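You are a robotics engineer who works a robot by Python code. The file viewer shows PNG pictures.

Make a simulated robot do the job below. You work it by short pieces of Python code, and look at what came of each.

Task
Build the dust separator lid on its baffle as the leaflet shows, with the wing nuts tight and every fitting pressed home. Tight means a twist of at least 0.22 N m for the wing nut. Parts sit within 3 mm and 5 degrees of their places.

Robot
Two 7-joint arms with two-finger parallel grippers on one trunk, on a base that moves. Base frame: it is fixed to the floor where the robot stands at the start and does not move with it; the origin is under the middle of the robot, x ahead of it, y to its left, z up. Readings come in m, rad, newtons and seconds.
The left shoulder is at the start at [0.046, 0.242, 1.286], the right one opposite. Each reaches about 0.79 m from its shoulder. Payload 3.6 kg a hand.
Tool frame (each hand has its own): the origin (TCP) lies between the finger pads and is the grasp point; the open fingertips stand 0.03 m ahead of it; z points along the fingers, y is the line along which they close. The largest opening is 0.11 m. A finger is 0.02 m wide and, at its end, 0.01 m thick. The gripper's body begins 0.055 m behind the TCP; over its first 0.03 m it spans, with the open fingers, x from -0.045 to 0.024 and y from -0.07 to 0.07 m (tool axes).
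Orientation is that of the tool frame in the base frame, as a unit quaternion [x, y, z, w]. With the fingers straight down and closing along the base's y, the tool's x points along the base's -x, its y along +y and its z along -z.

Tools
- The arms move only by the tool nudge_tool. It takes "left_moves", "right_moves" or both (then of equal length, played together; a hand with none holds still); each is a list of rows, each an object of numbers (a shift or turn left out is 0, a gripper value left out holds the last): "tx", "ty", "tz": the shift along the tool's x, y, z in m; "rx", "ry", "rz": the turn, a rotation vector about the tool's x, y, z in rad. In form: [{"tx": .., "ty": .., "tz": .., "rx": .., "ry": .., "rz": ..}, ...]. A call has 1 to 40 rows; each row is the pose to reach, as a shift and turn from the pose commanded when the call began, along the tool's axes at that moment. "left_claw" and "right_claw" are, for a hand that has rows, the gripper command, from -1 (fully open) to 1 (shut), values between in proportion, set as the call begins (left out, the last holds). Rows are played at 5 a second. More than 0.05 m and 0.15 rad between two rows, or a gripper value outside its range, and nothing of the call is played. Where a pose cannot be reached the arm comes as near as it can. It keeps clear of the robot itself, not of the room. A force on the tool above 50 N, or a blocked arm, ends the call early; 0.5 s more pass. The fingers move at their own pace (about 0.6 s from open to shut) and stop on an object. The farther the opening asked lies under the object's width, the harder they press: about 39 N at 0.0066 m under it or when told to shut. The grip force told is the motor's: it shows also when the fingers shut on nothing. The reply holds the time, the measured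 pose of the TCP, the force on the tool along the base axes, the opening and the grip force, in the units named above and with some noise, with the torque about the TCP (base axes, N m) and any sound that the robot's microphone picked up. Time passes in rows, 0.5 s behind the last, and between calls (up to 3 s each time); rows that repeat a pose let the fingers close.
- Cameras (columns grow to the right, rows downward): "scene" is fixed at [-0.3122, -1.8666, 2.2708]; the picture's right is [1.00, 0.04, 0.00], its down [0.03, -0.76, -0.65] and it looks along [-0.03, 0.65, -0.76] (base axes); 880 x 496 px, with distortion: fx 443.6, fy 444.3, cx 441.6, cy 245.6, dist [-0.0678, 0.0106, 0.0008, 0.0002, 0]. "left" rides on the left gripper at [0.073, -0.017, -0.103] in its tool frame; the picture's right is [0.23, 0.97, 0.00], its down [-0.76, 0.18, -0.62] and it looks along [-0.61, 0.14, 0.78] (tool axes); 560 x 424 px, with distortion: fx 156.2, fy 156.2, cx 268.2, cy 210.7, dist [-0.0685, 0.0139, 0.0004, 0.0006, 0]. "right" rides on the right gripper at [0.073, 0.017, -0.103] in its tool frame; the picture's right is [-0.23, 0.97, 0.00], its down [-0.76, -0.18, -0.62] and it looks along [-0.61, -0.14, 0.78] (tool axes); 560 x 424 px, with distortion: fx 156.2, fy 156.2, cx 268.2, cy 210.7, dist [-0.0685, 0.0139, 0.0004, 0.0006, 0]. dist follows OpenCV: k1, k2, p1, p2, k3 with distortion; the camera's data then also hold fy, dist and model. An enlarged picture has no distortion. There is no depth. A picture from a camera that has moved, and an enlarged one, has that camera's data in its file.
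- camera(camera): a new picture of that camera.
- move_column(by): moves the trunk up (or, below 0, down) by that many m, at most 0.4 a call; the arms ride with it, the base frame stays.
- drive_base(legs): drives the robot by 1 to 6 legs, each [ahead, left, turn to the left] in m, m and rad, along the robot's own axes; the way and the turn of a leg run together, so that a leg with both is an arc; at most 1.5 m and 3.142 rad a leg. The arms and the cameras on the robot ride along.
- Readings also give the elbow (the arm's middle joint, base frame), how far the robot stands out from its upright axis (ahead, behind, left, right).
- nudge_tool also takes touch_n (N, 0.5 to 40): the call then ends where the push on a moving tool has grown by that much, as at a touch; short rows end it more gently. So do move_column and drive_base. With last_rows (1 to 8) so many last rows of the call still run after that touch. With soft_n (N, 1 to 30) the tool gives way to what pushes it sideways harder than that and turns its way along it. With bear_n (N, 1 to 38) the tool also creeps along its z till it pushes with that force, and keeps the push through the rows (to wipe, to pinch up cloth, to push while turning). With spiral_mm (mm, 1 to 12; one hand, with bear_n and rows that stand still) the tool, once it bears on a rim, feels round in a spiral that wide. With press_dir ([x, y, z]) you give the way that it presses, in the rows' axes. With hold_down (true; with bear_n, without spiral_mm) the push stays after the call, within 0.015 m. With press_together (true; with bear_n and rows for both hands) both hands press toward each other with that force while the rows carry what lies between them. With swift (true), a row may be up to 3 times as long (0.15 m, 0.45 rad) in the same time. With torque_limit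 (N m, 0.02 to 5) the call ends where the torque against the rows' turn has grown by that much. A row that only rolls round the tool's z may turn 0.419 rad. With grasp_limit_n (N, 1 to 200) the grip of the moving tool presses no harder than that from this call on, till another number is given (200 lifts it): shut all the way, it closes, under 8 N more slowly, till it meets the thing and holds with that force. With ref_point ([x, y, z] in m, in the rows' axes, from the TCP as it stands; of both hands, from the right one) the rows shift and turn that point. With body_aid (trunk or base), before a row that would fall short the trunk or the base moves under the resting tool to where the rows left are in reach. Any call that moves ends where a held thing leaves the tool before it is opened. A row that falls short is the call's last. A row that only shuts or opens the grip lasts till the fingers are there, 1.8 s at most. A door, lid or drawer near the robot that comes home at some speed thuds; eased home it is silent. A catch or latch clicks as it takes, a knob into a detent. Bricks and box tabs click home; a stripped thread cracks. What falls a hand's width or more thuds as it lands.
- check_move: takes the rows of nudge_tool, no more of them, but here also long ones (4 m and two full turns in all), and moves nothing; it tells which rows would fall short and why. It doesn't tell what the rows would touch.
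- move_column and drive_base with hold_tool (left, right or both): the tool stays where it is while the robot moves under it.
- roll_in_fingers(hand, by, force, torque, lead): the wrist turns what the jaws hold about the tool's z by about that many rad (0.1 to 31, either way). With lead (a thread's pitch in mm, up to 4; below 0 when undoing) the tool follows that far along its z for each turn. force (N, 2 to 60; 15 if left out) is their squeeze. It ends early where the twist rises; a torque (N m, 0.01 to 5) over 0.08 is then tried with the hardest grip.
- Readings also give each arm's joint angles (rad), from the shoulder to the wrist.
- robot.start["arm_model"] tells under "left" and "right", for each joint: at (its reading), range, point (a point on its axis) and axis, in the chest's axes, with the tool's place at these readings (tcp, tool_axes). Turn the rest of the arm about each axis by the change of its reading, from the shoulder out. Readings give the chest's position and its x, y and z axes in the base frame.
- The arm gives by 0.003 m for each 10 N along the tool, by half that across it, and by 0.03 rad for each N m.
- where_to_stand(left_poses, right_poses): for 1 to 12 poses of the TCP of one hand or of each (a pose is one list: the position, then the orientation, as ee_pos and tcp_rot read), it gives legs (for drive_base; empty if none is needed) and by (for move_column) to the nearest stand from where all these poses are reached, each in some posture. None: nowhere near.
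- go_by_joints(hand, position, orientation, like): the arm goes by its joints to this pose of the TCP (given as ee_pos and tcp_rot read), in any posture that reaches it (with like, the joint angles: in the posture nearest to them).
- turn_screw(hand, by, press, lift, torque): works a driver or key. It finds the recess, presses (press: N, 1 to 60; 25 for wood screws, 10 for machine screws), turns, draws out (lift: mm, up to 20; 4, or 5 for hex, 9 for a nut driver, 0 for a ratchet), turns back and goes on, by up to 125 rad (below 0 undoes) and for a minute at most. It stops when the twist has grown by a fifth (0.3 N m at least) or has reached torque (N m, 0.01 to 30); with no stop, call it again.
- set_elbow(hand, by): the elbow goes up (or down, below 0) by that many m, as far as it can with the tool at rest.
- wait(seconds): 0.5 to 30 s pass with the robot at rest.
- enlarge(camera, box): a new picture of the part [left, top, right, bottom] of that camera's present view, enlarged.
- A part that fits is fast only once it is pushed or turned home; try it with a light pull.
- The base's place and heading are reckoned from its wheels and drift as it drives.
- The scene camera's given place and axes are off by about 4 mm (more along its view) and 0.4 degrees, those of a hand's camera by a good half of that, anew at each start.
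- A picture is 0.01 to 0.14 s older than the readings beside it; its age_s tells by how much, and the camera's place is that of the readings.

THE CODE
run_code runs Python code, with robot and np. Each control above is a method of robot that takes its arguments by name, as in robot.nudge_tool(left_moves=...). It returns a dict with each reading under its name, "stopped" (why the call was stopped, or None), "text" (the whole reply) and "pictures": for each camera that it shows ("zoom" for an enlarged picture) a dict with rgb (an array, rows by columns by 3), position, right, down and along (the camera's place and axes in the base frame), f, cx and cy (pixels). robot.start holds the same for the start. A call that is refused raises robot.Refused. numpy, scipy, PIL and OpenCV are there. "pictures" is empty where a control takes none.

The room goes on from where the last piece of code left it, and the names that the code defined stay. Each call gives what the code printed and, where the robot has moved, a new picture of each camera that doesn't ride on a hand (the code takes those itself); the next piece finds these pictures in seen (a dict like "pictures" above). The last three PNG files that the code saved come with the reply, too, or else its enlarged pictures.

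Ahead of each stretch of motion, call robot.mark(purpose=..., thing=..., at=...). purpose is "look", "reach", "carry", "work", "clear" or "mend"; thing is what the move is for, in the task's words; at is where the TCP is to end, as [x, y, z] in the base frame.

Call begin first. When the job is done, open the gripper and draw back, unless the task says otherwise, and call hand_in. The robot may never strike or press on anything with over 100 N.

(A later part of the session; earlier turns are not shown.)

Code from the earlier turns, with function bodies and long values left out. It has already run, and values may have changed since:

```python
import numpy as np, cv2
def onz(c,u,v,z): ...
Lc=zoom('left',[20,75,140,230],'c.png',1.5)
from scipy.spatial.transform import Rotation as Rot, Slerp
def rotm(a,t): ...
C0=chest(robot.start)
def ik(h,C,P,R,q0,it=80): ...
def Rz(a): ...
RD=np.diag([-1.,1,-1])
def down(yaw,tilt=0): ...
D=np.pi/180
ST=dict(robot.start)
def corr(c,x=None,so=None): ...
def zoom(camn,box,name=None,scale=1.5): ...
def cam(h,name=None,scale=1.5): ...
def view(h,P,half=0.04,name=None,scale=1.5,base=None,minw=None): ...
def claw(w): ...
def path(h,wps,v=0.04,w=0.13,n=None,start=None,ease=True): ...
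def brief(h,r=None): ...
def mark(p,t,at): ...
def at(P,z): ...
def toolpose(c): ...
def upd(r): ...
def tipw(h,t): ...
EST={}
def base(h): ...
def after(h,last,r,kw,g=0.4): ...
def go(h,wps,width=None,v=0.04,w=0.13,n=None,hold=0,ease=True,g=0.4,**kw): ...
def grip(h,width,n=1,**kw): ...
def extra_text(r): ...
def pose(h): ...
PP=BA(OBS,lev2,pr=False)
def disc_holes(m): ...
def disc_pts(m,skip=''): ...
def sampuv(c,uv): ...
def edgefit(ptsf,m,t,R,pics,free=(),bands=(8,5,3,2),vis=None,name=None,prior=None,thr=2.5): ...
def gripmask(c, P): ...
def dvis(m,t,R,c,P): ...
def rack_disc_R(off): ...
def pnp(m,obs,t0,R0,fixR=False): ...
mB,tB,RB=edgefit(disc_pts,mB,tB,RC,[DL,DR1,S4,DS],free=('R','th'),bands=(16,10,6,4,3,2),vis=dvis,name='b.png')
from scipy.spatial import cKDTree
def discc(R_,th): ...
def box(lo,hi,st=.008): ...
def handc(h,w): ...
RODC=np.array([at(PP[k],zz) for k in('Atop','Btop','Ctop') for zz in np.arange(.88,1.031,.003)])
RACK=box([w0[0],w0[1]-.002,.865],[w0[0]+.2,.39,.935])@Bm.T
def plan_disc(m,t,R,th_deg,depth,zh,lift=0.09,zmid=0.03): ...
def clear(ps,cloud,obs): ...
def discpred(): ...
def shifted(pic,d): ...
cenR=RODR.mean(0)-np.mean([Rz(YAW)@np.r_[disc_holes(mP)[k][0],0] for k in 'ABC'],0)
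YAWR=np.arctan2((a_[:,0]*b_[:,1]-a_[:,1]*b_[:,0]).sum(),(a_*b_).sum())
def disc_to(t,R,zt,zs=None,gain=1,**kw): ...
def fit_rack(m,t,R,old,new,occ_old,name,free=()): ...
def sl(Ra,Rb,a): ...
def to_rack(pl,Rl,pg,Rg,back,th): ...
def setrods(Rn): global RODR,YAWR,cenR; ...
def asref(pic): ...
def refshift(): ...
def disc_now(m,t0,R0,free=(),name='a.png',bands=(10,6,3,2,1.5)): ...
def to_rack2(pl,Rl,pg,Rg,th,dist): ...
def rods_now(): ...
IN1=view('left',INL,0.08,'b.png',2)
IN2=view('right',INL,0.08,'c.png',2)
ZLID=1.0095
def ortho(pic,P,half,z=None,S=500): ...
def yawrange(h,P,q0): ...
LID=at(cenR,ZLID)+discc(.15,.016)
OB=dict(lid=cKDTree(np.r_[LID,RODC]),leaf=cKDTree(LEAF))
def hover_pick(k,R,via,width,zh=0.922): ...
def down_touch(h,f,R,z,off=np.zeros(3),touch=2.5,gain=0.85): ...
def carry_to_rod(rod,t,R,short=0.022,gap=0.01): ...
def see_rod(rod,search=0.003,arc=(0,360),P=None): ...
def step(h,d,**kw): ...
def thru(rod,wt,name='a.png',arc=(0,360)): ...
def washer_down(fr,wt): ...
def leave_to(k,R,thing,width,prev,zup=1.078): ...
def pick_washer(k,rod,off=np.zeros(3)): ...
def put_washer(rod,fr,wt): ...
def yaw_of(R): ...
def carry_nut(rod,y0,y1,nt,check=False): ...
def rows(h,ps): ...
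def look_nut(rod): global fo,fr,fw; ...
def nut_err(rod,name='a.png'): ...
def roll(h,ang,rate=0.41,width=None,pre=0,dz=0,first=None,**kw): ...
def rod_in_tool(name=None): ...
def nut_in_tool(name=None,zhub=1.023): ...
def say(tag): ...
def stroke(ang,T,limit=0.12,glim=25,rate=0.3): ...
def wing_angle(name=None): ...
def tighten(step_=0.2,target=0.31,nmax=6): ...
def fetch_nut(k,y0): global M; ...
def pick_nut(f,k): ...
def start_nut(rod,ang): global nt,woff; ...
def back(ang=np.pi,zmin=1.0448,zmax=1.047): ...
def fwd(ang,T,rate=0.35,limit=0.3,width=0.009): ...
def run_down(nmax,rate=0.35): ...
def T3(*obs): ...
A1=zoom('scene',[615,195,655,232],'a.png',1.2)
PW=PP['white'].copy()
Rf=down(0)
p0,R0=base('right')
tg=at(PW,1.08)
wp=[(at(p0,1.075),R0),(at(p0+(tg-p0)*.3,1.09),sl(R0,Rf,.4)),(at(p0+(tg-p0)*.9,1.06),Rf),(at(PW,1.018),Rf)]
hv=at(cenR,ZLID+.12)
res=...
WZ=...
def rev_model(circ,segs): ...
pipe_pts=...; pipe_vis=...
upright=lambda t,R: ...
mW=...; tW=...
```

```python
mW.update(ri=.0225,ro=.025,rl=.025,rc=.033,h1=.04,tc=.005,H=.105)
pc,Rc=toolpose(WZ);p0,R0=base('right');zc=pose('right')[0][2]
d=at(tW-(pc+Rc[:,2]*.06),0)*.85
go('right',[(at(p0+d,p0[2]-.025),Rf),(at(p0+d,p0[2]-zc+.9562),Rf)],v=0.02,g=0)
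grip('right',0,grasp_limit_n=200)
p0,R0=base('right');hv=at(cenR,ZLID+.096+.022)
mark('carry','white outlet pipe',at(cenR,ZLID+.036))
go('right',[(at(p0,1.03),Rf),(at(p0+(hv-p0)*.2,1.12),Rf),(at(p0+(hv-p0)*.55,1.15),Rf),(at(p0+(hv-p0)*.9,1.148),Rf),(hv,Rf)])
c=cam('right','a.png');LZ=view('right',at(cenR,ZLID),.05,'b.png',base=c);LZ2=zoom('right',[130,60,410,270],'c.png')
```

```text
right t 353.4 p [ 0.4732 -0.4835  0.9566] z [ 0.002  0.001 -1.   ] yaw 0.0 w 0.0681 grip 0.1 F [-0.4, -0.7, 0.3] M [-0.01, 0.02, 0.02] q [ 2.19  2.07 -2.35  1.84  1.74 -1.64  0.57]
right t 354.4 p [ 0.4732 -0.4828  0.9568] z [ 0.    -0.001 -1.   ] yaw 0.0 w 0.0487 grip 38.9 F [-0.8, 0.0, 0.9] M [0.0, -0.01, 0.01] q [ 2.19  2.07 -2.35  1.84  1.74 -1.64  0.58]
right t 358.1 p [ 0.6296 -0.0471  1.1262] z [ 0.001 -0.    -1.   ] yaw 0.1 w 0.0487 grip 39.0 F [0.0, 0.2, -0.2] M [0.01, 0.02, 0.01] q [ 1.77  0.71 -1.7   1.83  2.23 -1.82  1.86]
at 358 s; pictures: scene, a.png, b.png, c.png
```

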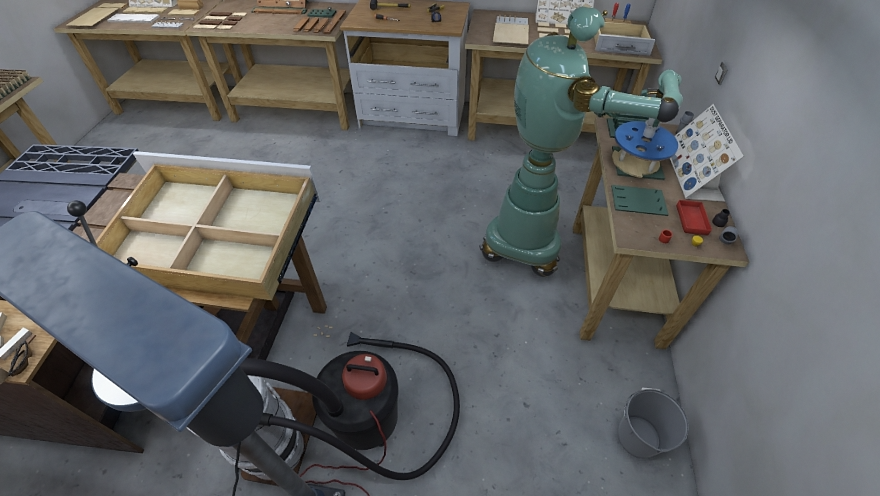

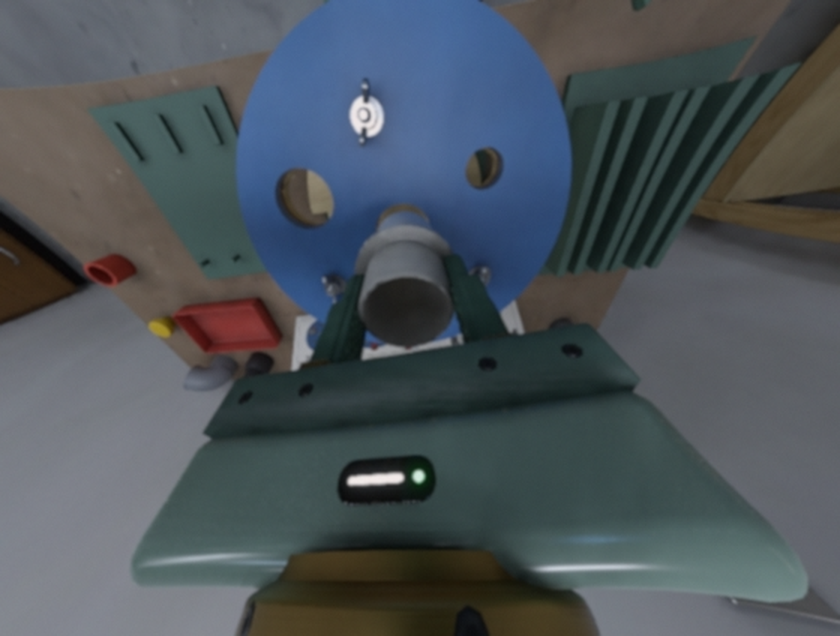

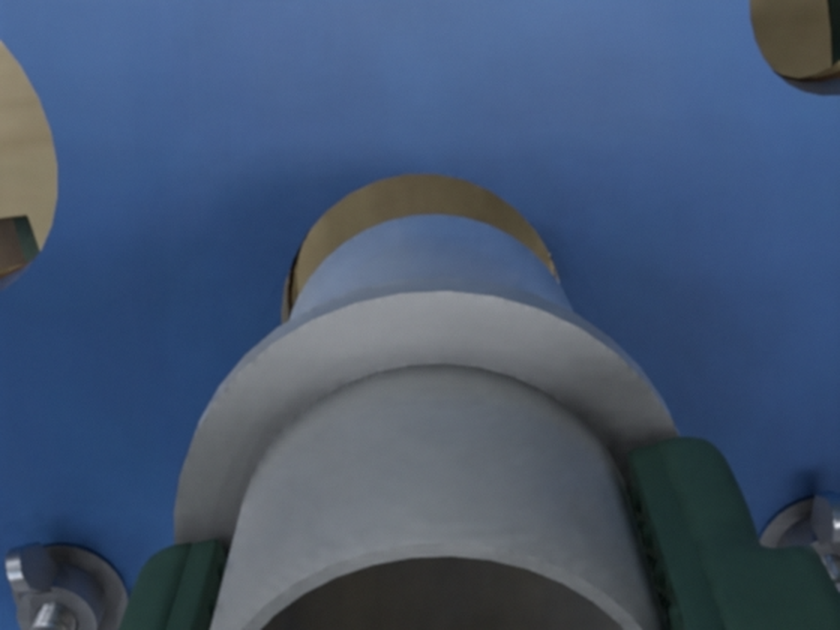

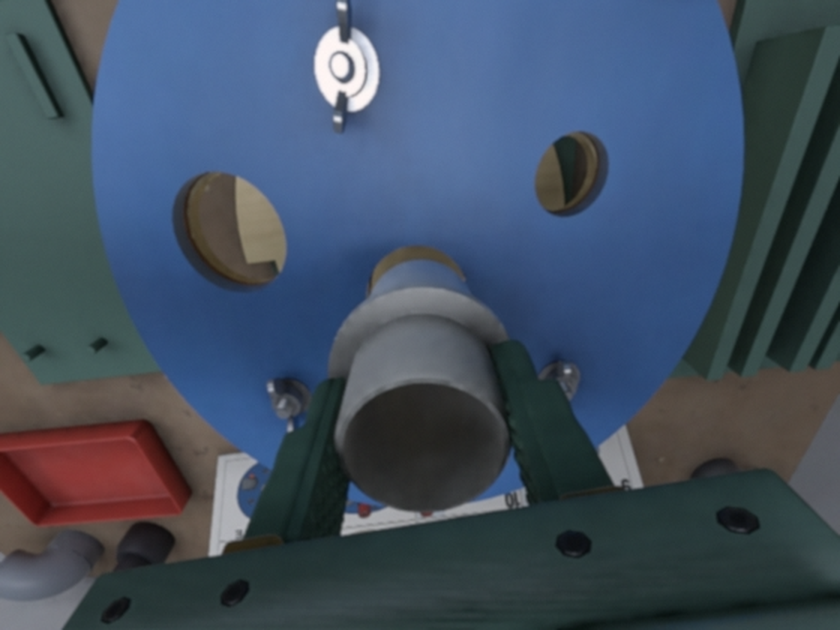

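```python
HELD={}
def through(c,P,w,held=None):
    if c['name']=='scene': return np.ones(len(P),bool)
    p,R=toolpose(c);a=R.T@(c['position']-p);Q=(P-p)@R;X=a+np.linspace(.2,.985,70)[None,:,None]*(Q-a)[:,None]
    hid=((np.abs(X[...,0])<.013)&(np.abs(X[...,1])>w/2-.001)&(np.abs(X[...,1])<w/2+.018)&(X[...,2]<.032)).any(1)
    for (cx,cy,z0,z1,r) in (held or []): hid|=((np.hypot(X[...,0]-cx,X[...,1]-cy)<r)&(X[...,2]>z0)&(X[...,2]<z1)).any(1)
    return ~hid
def lid_pts(m):
    Q,Tn=disc_pts(m,skip='ABC');return Q,Tn
def fit_lid(h,pics,t0,R0,held,name='b.png',bands=(8,5,3,2,1.5),skipO=False,flat=True,z=None):
    w=ST[h+'_width']
    def vis(m,t,R,c,P):
        Q=(P-t)@R;ok=(Q[:,2]>-.001)&gripmask(c,P)&through(c,P,w,held if c['name']==h else None)
        if skipO: ok&=np.linalg.norm(Q[:,:2],axis=1)>.03
        return ok
    pr=(lambda t,R:np.r_[R[0,2]/.002,R[1,2]/.002,(t[2]-ZLID)/.0007]) if flat else None
    _,t,R=edgefit(lid_pts,mB,t0,R0,pics,bands=bands,vis=vis,name=name,prior=pr)
    print('lid',t.round(4),'n',R[:,2].round(4),'yaw %.2f'%np.degrees(np.arctan2(R[1,0],R[0,0])));return t,R
def fit_held(h,pics,ptsf,visf,m,Tt,name='a.png',bands=(8,5,3,2,1.5),free=(),R0=None,stiff=0.01):
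    pc,Rc=toolpose(pics[0]);w=ST[h+'_width'];R0=Rc@RD if R0 is None else R0
    vis=lambda m,t,R,c,P:visf(m,t,R,c,P)&through(c,P,w+.004)
    pr=lambda t,R:np.r_[Rot.from_matrix(R0.T@R).as_rotvec()/[stiff,stiff,.001],(Rc.T@(t-pc)-Tt)[2]/.001]
    mm,t,R=edgefit(ptsf,m,pc+Rc@Tt,R0,pics,bands=bands,vis=vis,name=name,prior=pr,free=free)
    print('held top in tool',((Rc.T@(t-pc))*1000).round(1),'axis in tool',(Rc.T@R[:,2]).round(4),{k:round(float(mm[k]),4) for k in free});return t,R
HW=[(0,0,-.01,.097,.027),(0,0,.03,.037,.035)]
PZ=zoom('right',[215,125,325,240])
tl,Rl_=fit_lid('right',[LZ,LZ2],at(cenR,ZLID),Rz(YAWR),HW)
tp,Rp=fit_held('right',[PZ,LZ],pipe_pts,pipe_vis,mW,np.array([0,0,-.0085]))
bot=tp-Rp[:,2]*mW['H'];print('hole - pipe bottom',((tl-bot)*1000).round(1),'axis',Rp[:,2].round(4))
HZ=view('right',tl+Rl_@np.r_[disc_holes(mB)['I'][0],-.012],.03,'c.png')
```

```text
fit n [21, 122] med px 0.21
lid [ 0.6285 -0.0477  1.009 ] n [ 3.e-04 -3.e-03  1.e+00] yaw -96.43
fit n [122, 98] med px 0.25
held top in tool [ 0.2 -0.  -8.9] axis in tool [ 0.0032 -0.0015 -1.    ] {}
hole - pipe bottom [ -1.   -1.4 -21.2] axis [-0.0027 -0.0013  1.    ]
at 358 s; pictures: b.png, a.png, c.png
```

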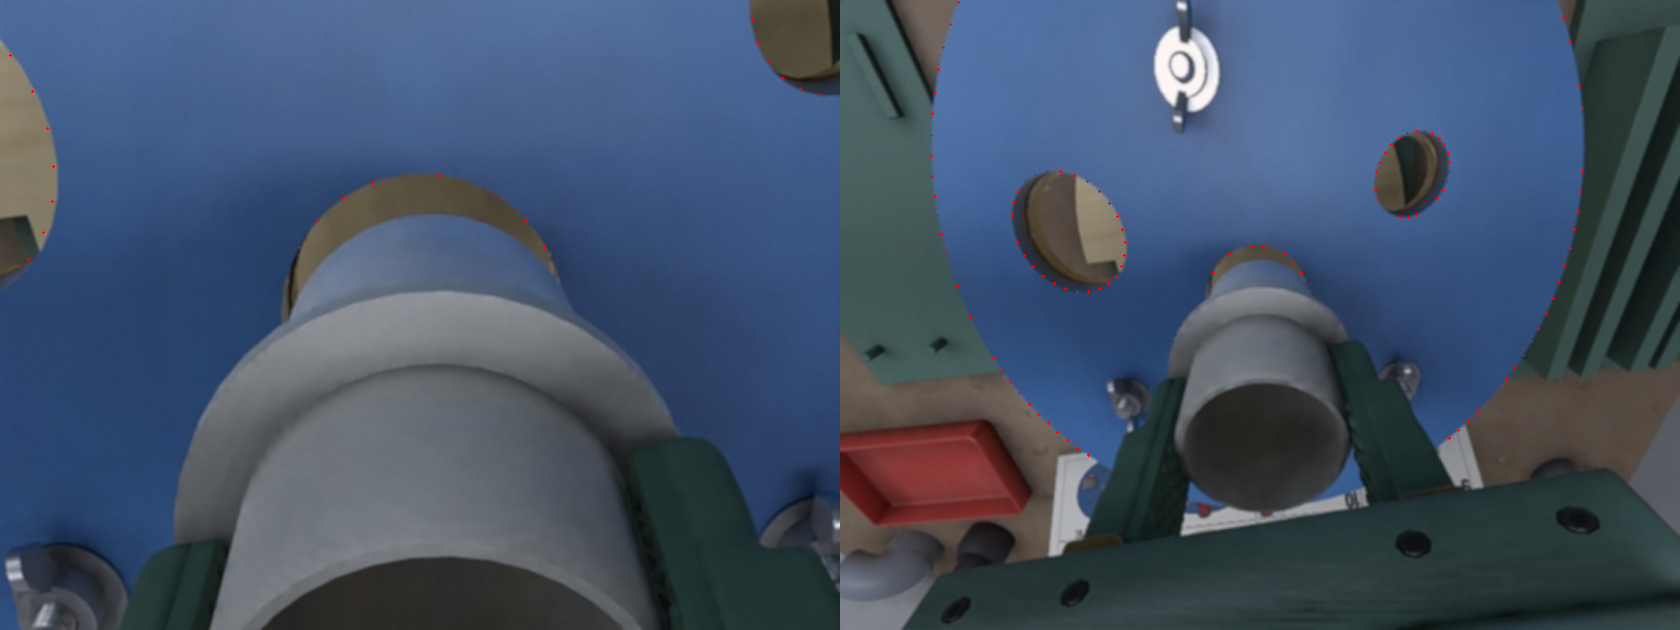

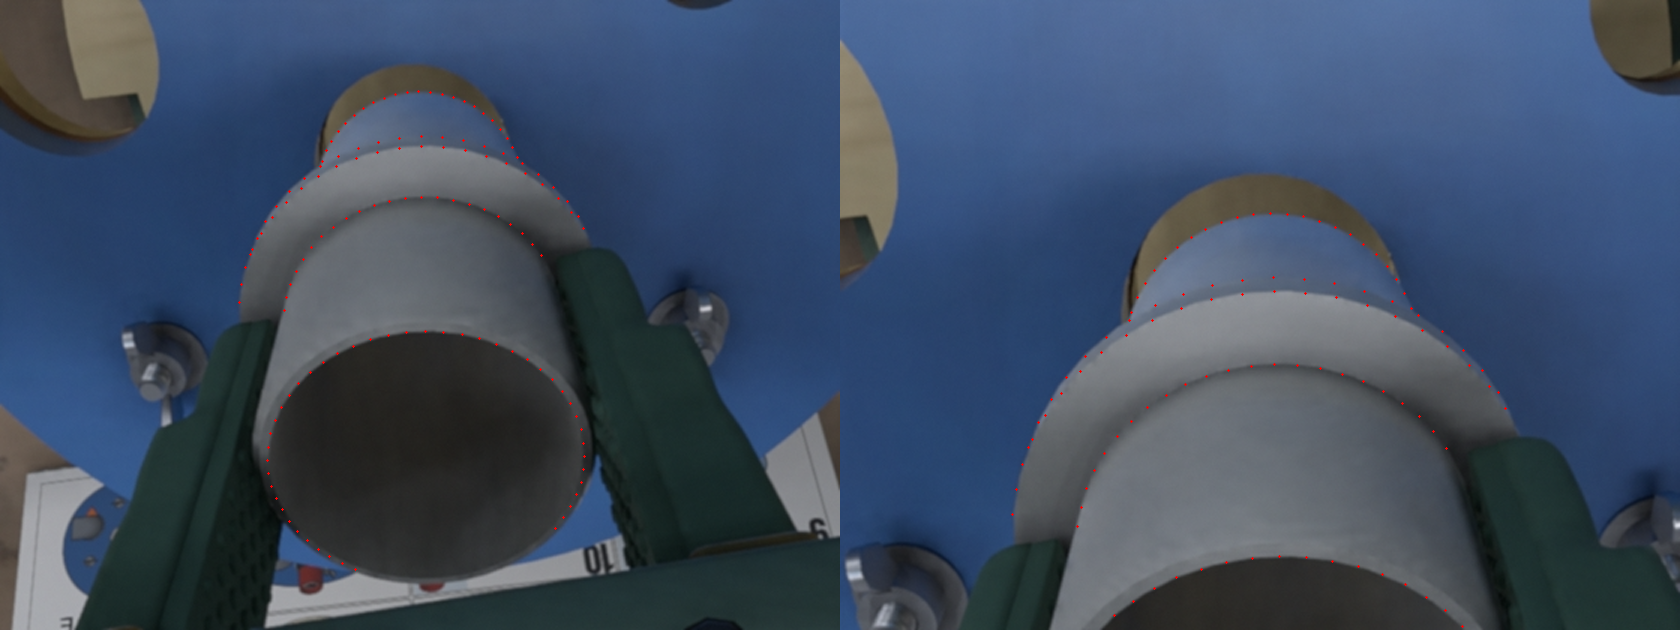

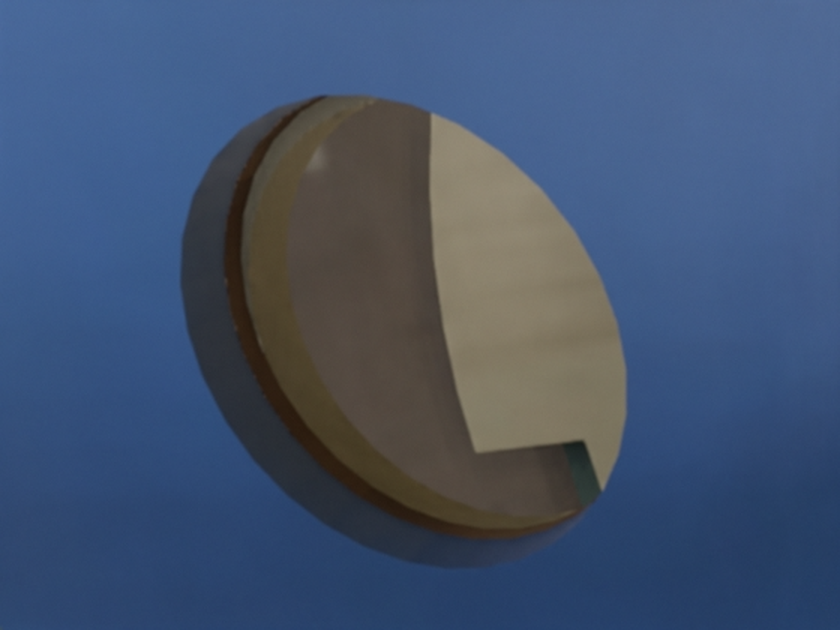

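```python
def shift(h,dw,**kw):
    p0,R0=base(h);return go(h,[(p0+np.array(dw,float),R0)],**dict(dict(v=0.01,g=0),**kw))
pc,Rc=toolpose(PZ);tipT=Rc.T@(bot-pc)
shift('right',(tl-bot)*[.85,.85,1]+[0,0,.003])
def lid_again(h,held,tl,Rl_,**kw):
    zs=[zoom(h,[130,60,410,270]),zoom(h,[150,80,390,190])];t,R=fit_lid(h,zs,tl,Rl_,held,**kw);return t,R,toolpose(zs[0])
tl,Rl_,(pc,Rc)=lid_again('right',HW,tl,Rl_,skipO=True)
e=tl-(pc+Rc@tipT);print('hole - bottom',(e*1000).round(1),Rc[:,2].round(4))
```

```text
right t 358.9 p [ 0.6278 -0.0487  1.1084] z [ 0.002 -0.002 -1.   ] yaw 0.1 w 0.0487 grip 38.5 F [-0.1, -0.7, -0.7] M [-0.01, 0.0, -0.04] q [ 1.73  0.72 -1.7   1.84  2.18 -1.79  1.85]
fit n [113, 107] med px 0.16
lid [ 0.6284 -0.0484  1.0086] n [-3.e-04 -3.e-04  1.e+00] yaw -96.43
hole - bottom [-0.   1.6 -3.3] [ 0.0024 -0.0025 -1.    ]
at 359 s; pictures: scene, b.png
```

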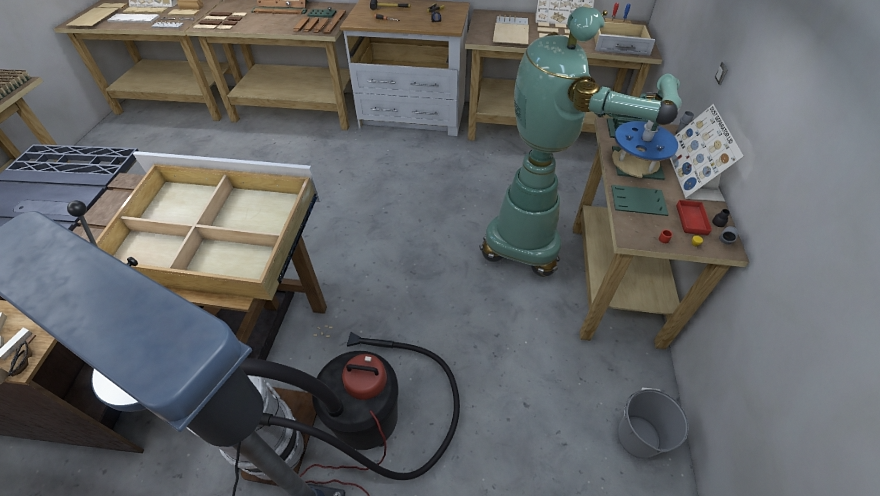

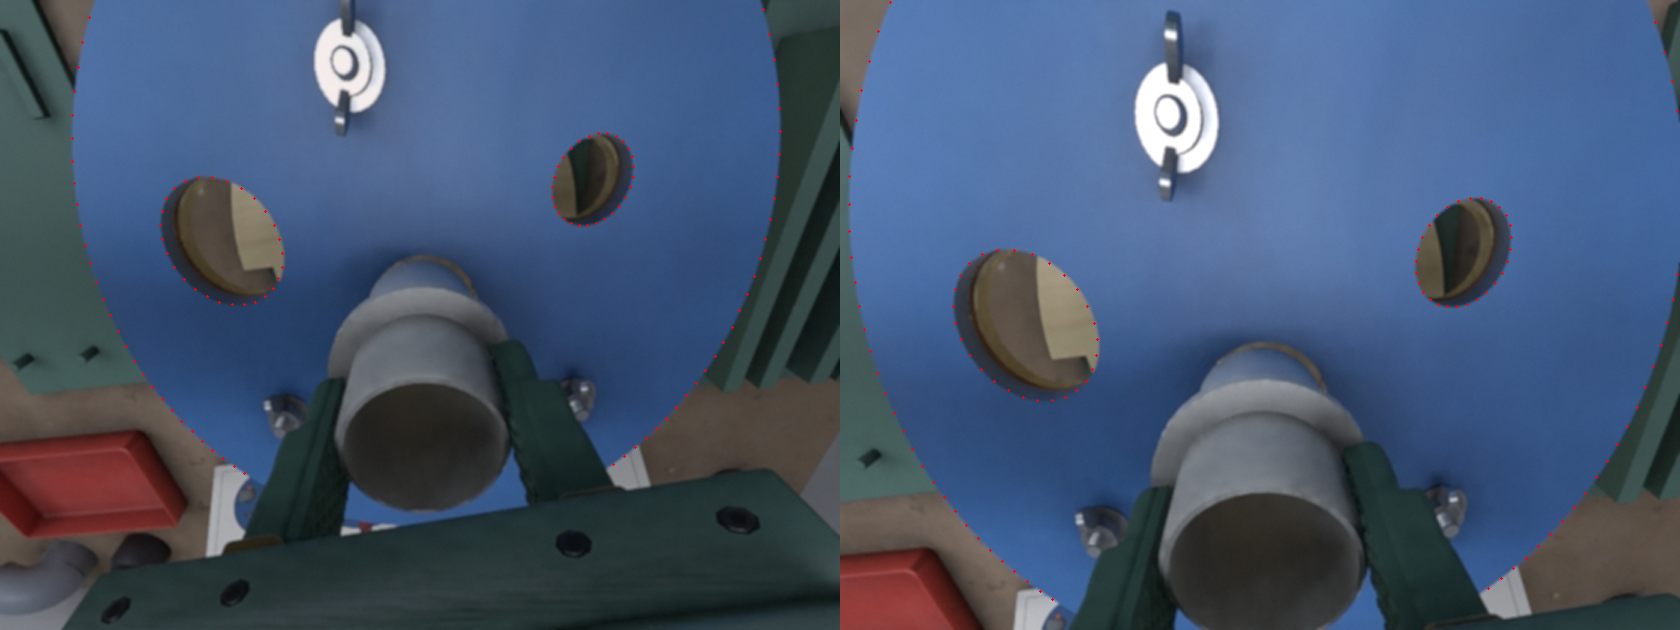

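```python
shift('right',e*[.7,.7,0]+[0,0,-.0015],n=1,ease=False)
def press(h,N,spiral=None,n=3,**kw):
    a={h+'_moves':[{}]*n}
    if spiral: a['spiral_mm']=spiral
    r=upd(robot.nudge_tool(**a,bear_n=N,**kw));EST[h]=pose(h);brief(h);extra_text(r);return r
mark('work','white outlet pipe',at(cenR,ZLID+.036))
r=press('right',20,spiral=3)
print('bottom below lid top',ZLID-tipw('right',tipT)[2])
ZL=view('left',at(cenR,ZLID+.01),.05,'a.png');c=cam('right','b.png')
```

```text
right t 359.6 p [ 0.6282 -0.0486  1.106 ] z [ 0.002 -0.001 -1.   ] yaw 0.0 w 0.0487 grip 38.9 F [0.0, 0.4, -1.0] M [0.02, 0.03, 0.0] q [ 1.73  0.71 -1.7   1.84  2.17 -1.79  1.85]
right t 377.7 p [ 0.6296 -0.0488  1.0875] z [-0.014 -0.003 -1.   ] yaw -1.1 w 0.0487 grip 39.0 F [1.5, 0.5, 8.5] M [0.01, -0.01, 0.14] q [ 1.69  0.7  -1.72  1.81  2.14 -1.75  1.84]
  >> ['the right tool went since the first touch: [0.0029, 0.0, -0.0023]']
bottom below lid top 0.018097133100040463
at 378 s; pictures: scene, a.png, b.png
```

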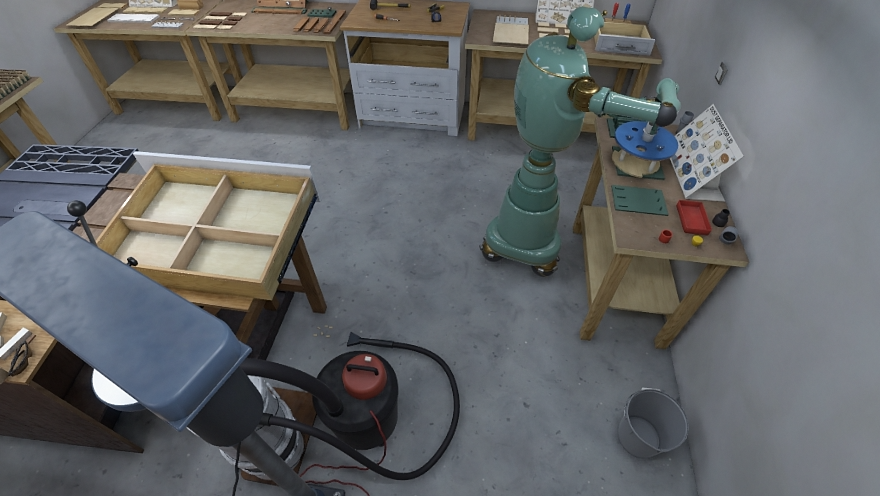

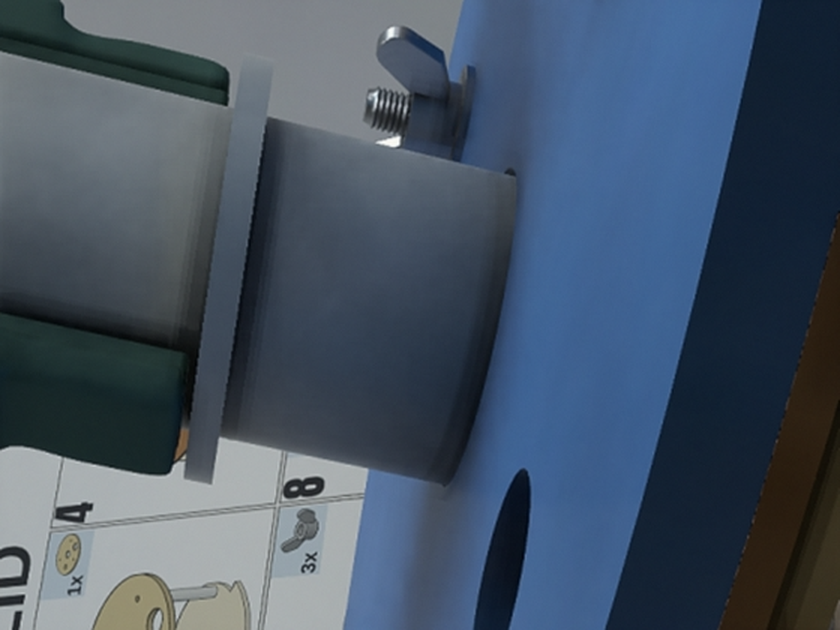

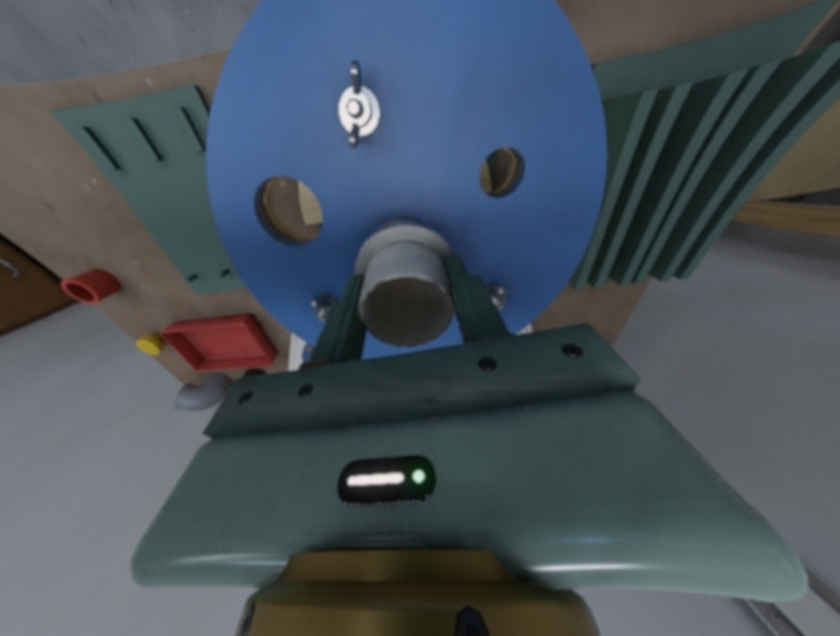

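```python
p0,R0=base('right')
r=go('right',[(p0+[-0.0008,0,0],down(0))],n=3,hold=9,ease=False,bear_n=25)
print('bottom below lid top',ZLID-tipw('right',tipT)[2])
ZL=view('left',at(cenR,ZLID+.01),.05,'a.png')
```

```text
right t 380.4 p [ 0.6297 -0.0481  1.046 ] z [ 0.001 -0.002 -1.   ] yaw 0.9 w 0.0487 grip 39.2 F [-2.1, 0.7, 16.0] M [-0.14, 0.17, -0.01] q [ 1.59  0.7  -1.73  1.8   2.01 -1.68  1.78]
  >> ['heard: snap']
bottom below lid top 0.05962865992580624
at 380 s; pictures: scene, a.png
```

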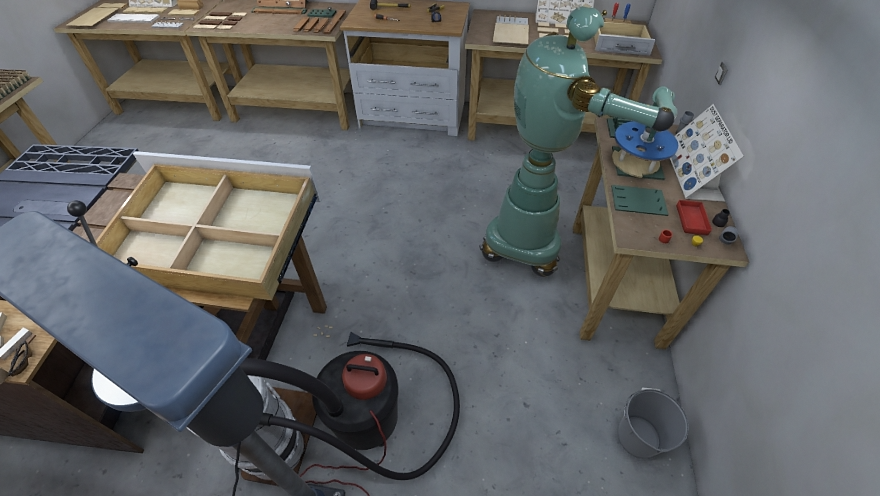

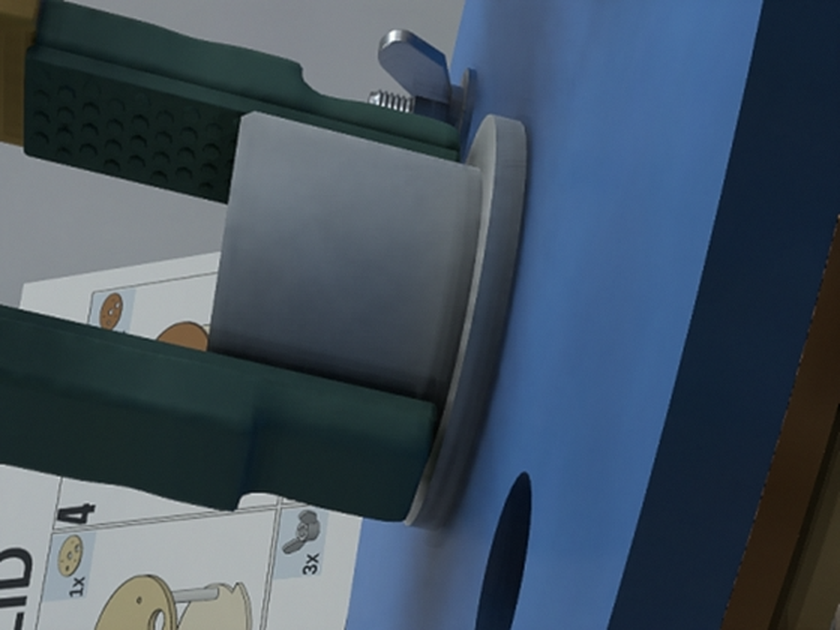

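```python
S0=cam('scene');print('other bench',onz(corr(S0),470,48,.86),onz(corr(S0),660,57,.86))
OBZ=zoom('scene',[560,0,680,80],'a.png',1.2)
mI=dict(mW,H=.13)
mI,tI,RI=edgefit(pipe_pts,mI,[.9448,.2253,.990],np.eye(3),[IN1,IN2],free=('h1','H'),bands=(8,5,3,2),vis=pipe_vis,name='b.png',prior=upright);print(mI,tI)
C0m=(np.array([.0261,0,1.2876]),C0[1])
def stand(x,y,th,dz=0): return np.array([x,y,dz])+Rz(th)@(C0m[0]+[-.33*dz,0,0]),Rz(th)@rotm([0,1,0],-.6*dz)@C0m[1]
Cs=stand(.235,.08,-35*D);HI=at(cenR,0)+Rz(YAWR)@np.r_[disc_holes(mB)['I'][0],0];print(HI)
def yr(h,Cs,P,q0):
    out=[]
    for yw in range(-210,211,30):
        q,e,el=ik(h,Cs,P,down(yw*D),np.r_[q0[:6],np.clip(q0[6]-yw*D,-2.9,2.9)],it=40);out.append('%d:%.2f%s'%(yw,q[6],'' if e<1e-3 else '!'))
    print(' '.join(out),q.round(2),el.round(2))
ql=np.array([1.8,.6,-1.6,1.5,2.3,-1.9,1.0])
yr('left',Cs,at(tI,.981),ql);yr('left',Cs,at(HI,1.14),ql);yr('left',Cs,at(HI,1.045),ql)
```

```text
other bench [-0.21398532  1.20292999  0.86      ] [1.11738432 1.15658234 0.86      ]
fit n [181, 14] med px 0.22
{'ri': 0.0225, 'ro': 0.025, 'rl': 0.025, 'rc': 0.033, 'h1': np.float64(0.04057442452447887), 'tc': 0.005, 'H': np.float64(0.1304648916684727)} [0.94945427 0.22448576 0.98950758]
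[ 0.58063514 -0.12648811  0.        ]
-210:2.98! -180:2.98! -150:2.98! -120:-0.95 -90:-0.45 -60:0.07 -30:0.58 0:1.09 30:1.60 60:-2.98! 90:-2.98! 120:-2.98! 150:-2.55 180:-2.04 210:-1.53 [ 1.33  1.04 -1.46  1.03  2.   -1.62 -1.53] [0.7  0.36 1.23]
-210:2.98! -180:2.98! -150:2.98! -120:0.67 -90:1.15 -60:1.64 -30:2.10 0:2.50 30:2.87 60:-2.38 90:-1.95 120:-1.47 150:-1.02 180:-0.51 210:-0.04 [ 1.94  0.31 -1.77  1.81  2.33 -1.69 -0.04] [0.69 0.14 1.37]
-210:2.98! -180:2.98! -150:2.98! -120:0.63 -90:1.13 -60:1.63 -30:2.09 0:2.53 30:2.93 60:-2.45 90:-1.99 120:-1.50 150:-1.02 180:-0.52 210:-0.04 [ 1.72  0.3  -1.82  1.81  2.06 -1.59 -0.04] [0.7  0.13 1.3 ]
at 380 s; pictures: a.png, b.png
```

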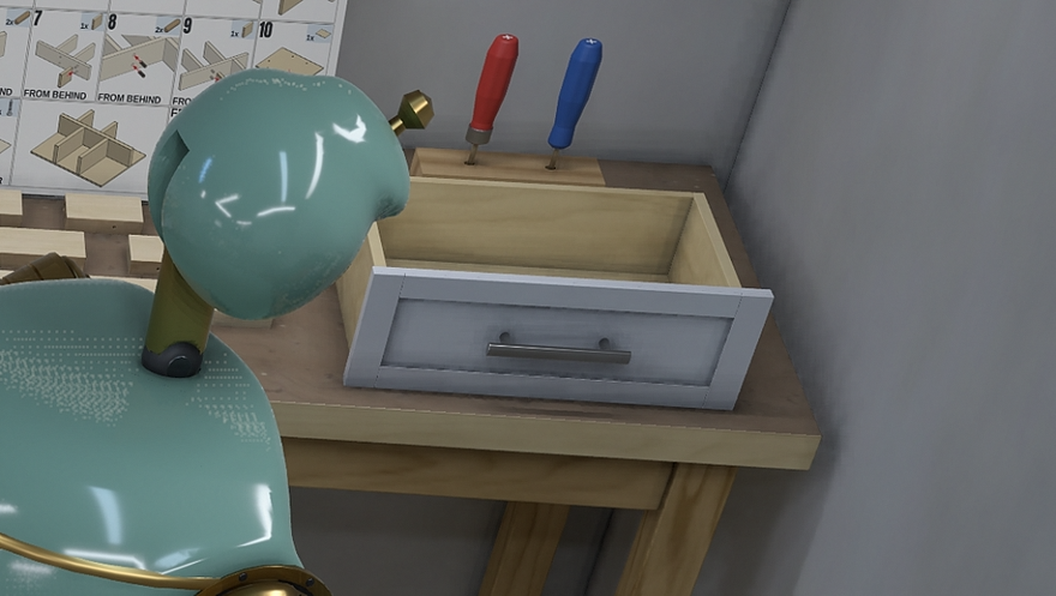

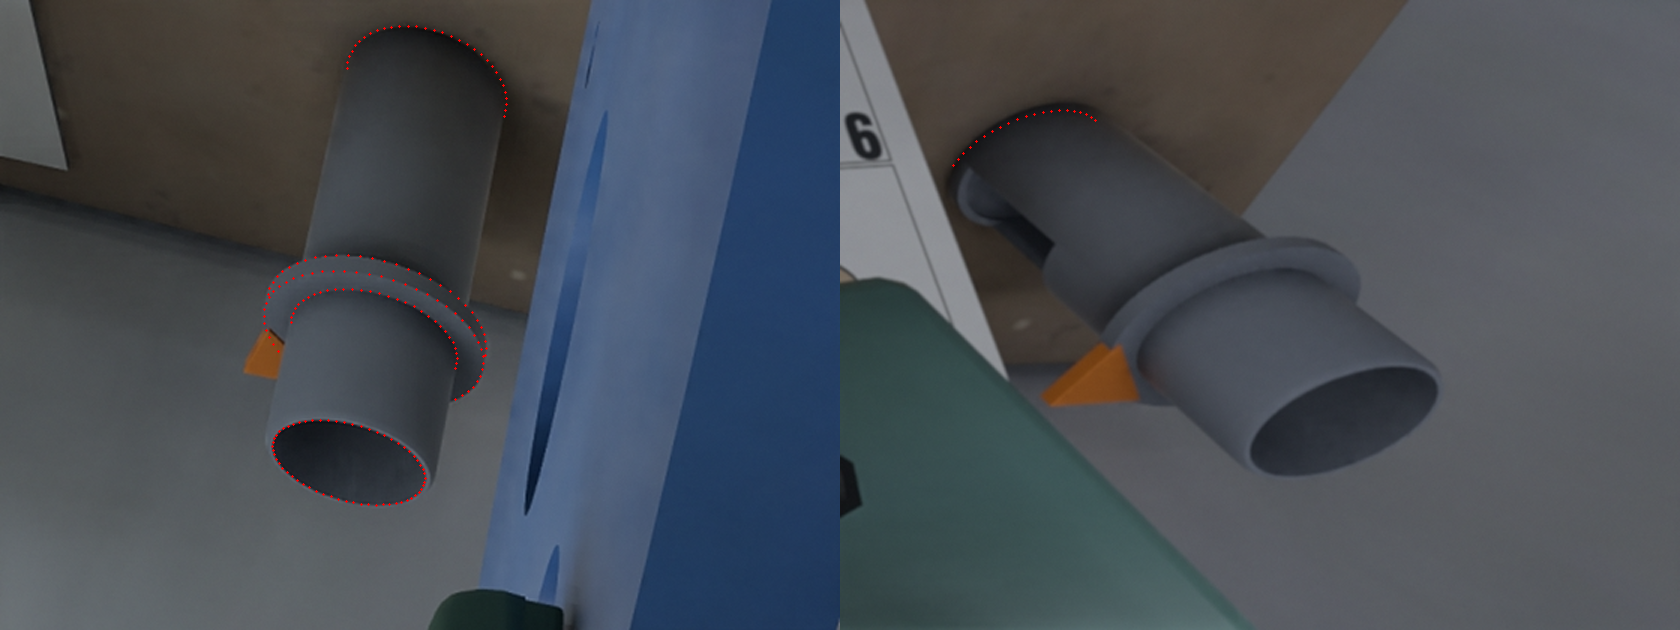

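```python
def go2(wl,wr,widths=(None,None),v=0.04,w=0.13,check=False,**kw):
    n=max(len(path('left',wl,v,w,start=base('left'))),len(path('right',wr,v,w,start=base('right'))))
    pl_=path('left',wl,v,w,n=n,start=base('left'));pr_=path('right',wr,v,w,n=n,start=base('right'))
    a=dict(left_moves=rows('left',pl_),right_moves=rows('right',pr_))
    if check: return robot.check_move(**a)['text'],pl_,pr_
    for h,wd in zip(('left','right'),widths):
        if wd is not None: a[h+'_claw']=claw(wd)
    r=upd(robot.nudge_tool(**a,**kw));after('left',pl_[-1],r,kw);after('right',pr_[-1],r,kw);brief('left');brief('right');extra_text(r);return r
mark('clear','white outlet pipe',[.563,-.08,1.2])
grip('right',0.066)
EST['right']=pose('right');EST['left']=pose('left')
pl,Rl=base('left');p0,R0=base('right');RL=down(55*D)
wl=[(pl+[-.012,.07,.035],sl(Rl,RL,.25)),(np.array([.47,.34,1.125]),sl(Rl,RL,.7)),(np.array([.47,.45,1.15]),RL)]
wr=[(at(p0,1.11),R0),(np.array([.563,-.08,1.2]),down(25*D))]
txt,a_,b_=go2(wl,wr,check=True);print(txt)
OB['lid']=cKDTree(np.r_[LID,RODC,box(at(cenR,1.01)-[.025,.025,0],at(cenR,1.056)+[.025,.025,0])]);OB['rack']=cKDTree(RACK)
print(clear(a_,handc('left',.07),OB))
if 'every row' in txt: go2(wl,wr,widths=(0.07,None))
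```

```text
right t 381.9 p [ 0.6301 -0.0478  1.046 ] z [ 0.    -0.001 -1.   ] yaw 0.9 w 0.0658 grip 0.1 F [0.5, -0.3, -0.4] M [-0.02, -0.03, 0.0] q [ 1.6   0.7  -1.73  1.8   2.01 -1.68  1.78]
  >> ['heard: pop']
every row is in reach
{'lid': 0.061, 'leaf': 0.323, 'rack': 0.072}
left t 385.8 p [0.4686 0.4502 1.1512] z [ 0.004 -0.002 -1.   ] yaw 55.1 w 0.0702 grip 0.1 F [-0.2, -0.3, 0.1] M [0.01, -0.02, 0.01] q [ 1.36  1.24 -1.12  2.09  2.38 -2.22  2.4 ]
right t 385.8 p [ 0.5623 -0.081   1.1938] z [-0.003  0.001 -1.   ] yaw 25.0 w 0.0658 grip 0.0 F [-0.6, 0.1, 0.3] M [0.0, 0.01, 0.01] q [ 1.94  0.87 -1.65  2.1   2.46 -1.96  1.61]
at 386 s; pictures: scene
```

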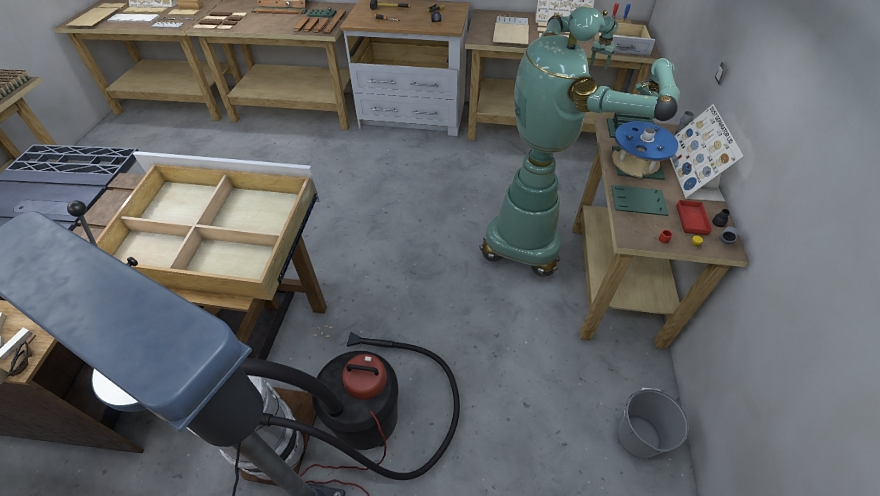

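```python
import inspect
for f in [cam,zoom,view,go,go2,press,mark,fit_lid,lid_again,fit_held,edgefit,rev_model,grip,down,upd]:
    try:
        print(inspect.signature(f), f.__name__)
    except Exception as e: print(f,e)
print(mI); print(mW); print(HW)
pw=view('right',np.array([cenR[0],cenR[1],1.02]),0.07,'w1')
ps=view('scene',np.array([cenR[0],cenR[1],1.02]),0.12,'w2')
```

```text
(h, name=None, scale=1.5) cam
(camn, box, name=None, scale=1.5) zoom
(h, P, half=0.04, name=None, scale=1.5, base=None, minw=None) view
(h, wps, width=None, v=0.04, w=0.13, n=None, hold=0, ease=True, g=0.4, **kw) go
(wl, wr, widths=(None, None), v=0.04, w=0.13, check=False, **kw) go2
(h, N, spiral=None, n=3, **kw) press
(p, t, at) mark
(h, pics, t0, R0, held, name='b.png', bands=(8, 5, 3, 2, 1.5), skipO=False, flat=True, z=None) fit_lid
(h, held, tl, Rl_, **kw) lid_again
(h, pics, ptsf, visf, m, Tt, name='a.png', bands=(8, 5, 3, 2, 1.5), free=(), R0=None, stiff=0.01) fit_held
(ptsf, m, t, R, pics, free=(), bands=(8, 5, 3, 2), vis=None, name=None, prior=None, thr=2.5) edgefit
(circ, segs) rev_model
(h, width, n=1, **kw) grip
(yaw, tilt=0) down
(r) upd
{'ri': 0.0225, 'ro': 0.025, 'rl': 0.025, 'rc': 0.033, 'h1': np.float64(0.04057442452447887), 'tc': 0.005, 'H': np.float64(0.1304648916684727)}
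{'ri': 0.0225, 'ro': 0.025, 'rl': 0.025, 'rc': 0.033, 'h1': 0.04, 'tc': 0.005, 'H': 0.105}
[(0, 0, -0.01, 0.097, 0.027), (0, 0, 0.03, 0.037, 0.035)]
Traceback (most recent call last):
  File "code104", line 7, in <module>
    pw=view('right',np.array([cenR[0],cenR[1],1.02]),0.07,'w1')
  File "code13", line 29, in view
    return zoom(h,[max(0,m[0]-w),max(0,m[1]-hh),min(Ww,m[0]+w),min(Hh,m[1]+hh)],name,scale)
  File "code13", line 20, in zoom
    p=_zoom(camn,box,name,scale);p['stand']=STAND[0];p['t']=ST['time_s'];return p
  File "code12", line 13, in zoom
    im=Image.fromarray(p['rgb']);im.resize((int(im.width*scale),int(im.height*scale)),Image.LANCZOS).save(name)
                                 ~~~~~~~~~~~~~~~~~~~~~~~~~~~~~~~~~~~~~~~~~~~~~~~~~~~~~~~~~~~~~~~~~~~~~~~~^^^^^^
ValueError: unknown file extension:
at 386 s; pictures: 918_zoom.png
```

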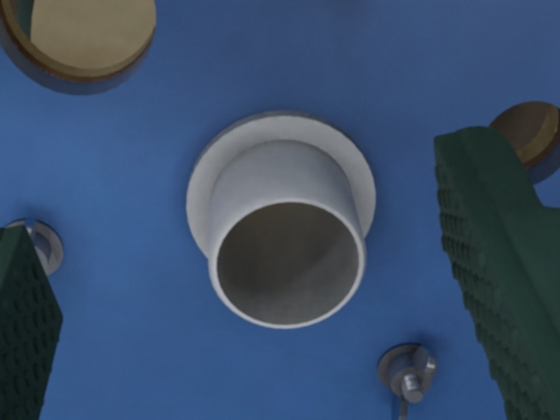

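```python
pw=view('right',np.array([cenR[0],cenR[1],1.02]),0.07,'w1.png')
ps=view('scene',np.array([cenR[0],cenR[1],1.02]),0.12,'w2.png')
```

```text
at 386 s; pictures: w1.png, w2.png
```

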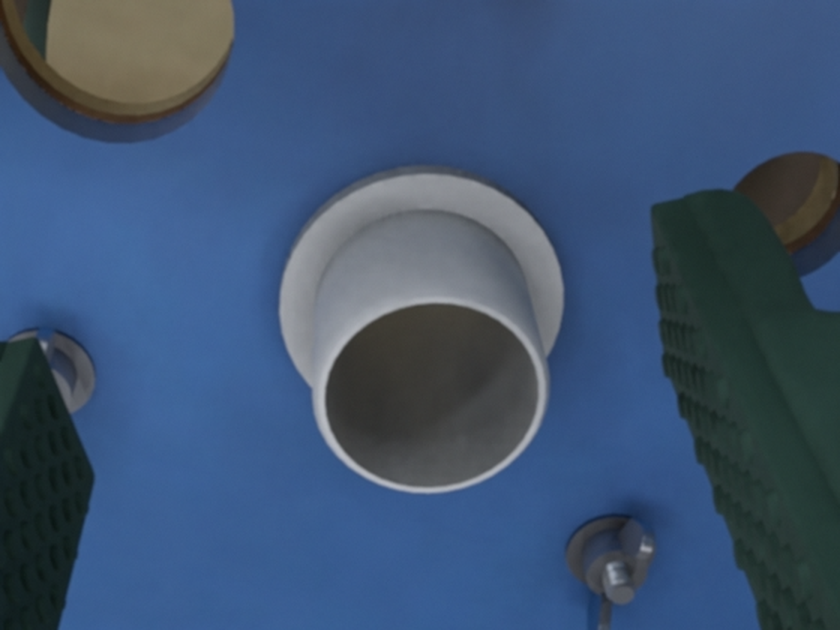

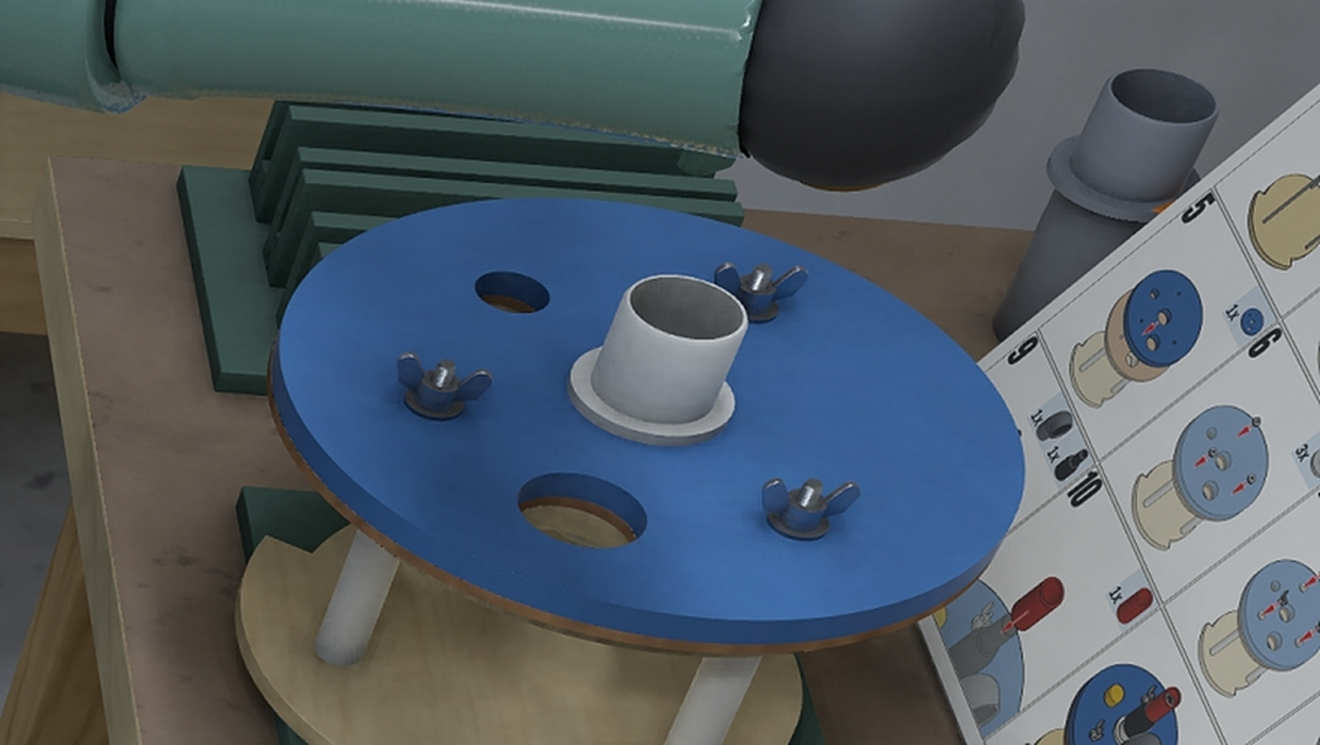

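```python
print(r['text']);print('----');print(res['text'][:1500])
zs=[zoom('right',[200,90,360,210]),zoom('right',[130,60,410,270])]
tl,Rl_=fit_lid('right',[zoom('right',[130,60,410,270]),zoom('right',[150,80,390,190])],tl,Rl_,None,skipO=True)
m_,t_,R_=edgefit(pipe_pts,mW,np.array([tl[0],tl[1],1.0545]),np.eye(3),[pw,zs[0]],vis=pipe_vis,name='a.png',prior=upright,bands=(6,4,2,1.5))
print(t_,R_[:,2])
```

```text
time_s: 380.4
left_ee_pos: [0.5021, 0.1368, 1.0317]
left_tcp_rot: [-0.211, 0.69, -0.661, 0.204]
left_wrist_force: [0.7, -0.3, -0.3]
left_mean force: [0.06, 0.17, 0.23]
left_moment: [0.0, -0.01, -0.01]
left_width: 0.0178
left_finger_force: 0.1
left_joint angles: [0.504, 0.822, -1.21, 2.073, 0.768, 0.082, 1.452]
left_elbow: [0.2225, 0.5187, 1.0973]
right_ee_pos: [0.6295, -0.0472, 1.0458]
right_tcp_rot: [-0.008, 1.0, -0.001, 0.0]
right_wrist_force: [-2.1, 0.7, 16.0]
right_mean force: [-0.8, 0.25, 5.9]
right_moment: [-0.14, 0.17, -0.01]
right_width: 0.0487
right_finger_force: 39.2
right_joint angles: [1.593, 0.696, -1.726, 1.799, 2.009, -1.679, 1.78]
right_elbow: [0.5237, -0.309, 1.2852]
right joints allow a turn about the tool's z of: [1.571, -5.236]
trunk travel left (down, up): [-0.413, 0.35]
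robot x, y, heading: [0.1562, 0.0496, 0.175]
stands out: [0.506, 0.301, 0.523, 0.487]
chest position: [0.1748, 0.0534, 1.3032]
chest axes: [[0.9825, 0.1753, -0.0625], [-0.1756, 0.9845, -0.0003], [0.0614, 0.0113, 0.998]]
heard: snap
----
every row is in reach
fit n [110, 107] med px 0.01
lid [ 0.6281 -0.0475  1.0094] n [7.e-04 1.e-04 1.e+00] yaw -96.62
fit n [161, 153] med px 0.25
[ 0.62938534 -0.04714955  1.05254311] [1.69772337e-04 4.93389504e-05 9.99999984e-01]
at 386 s; pictures: b.png, a.png
```

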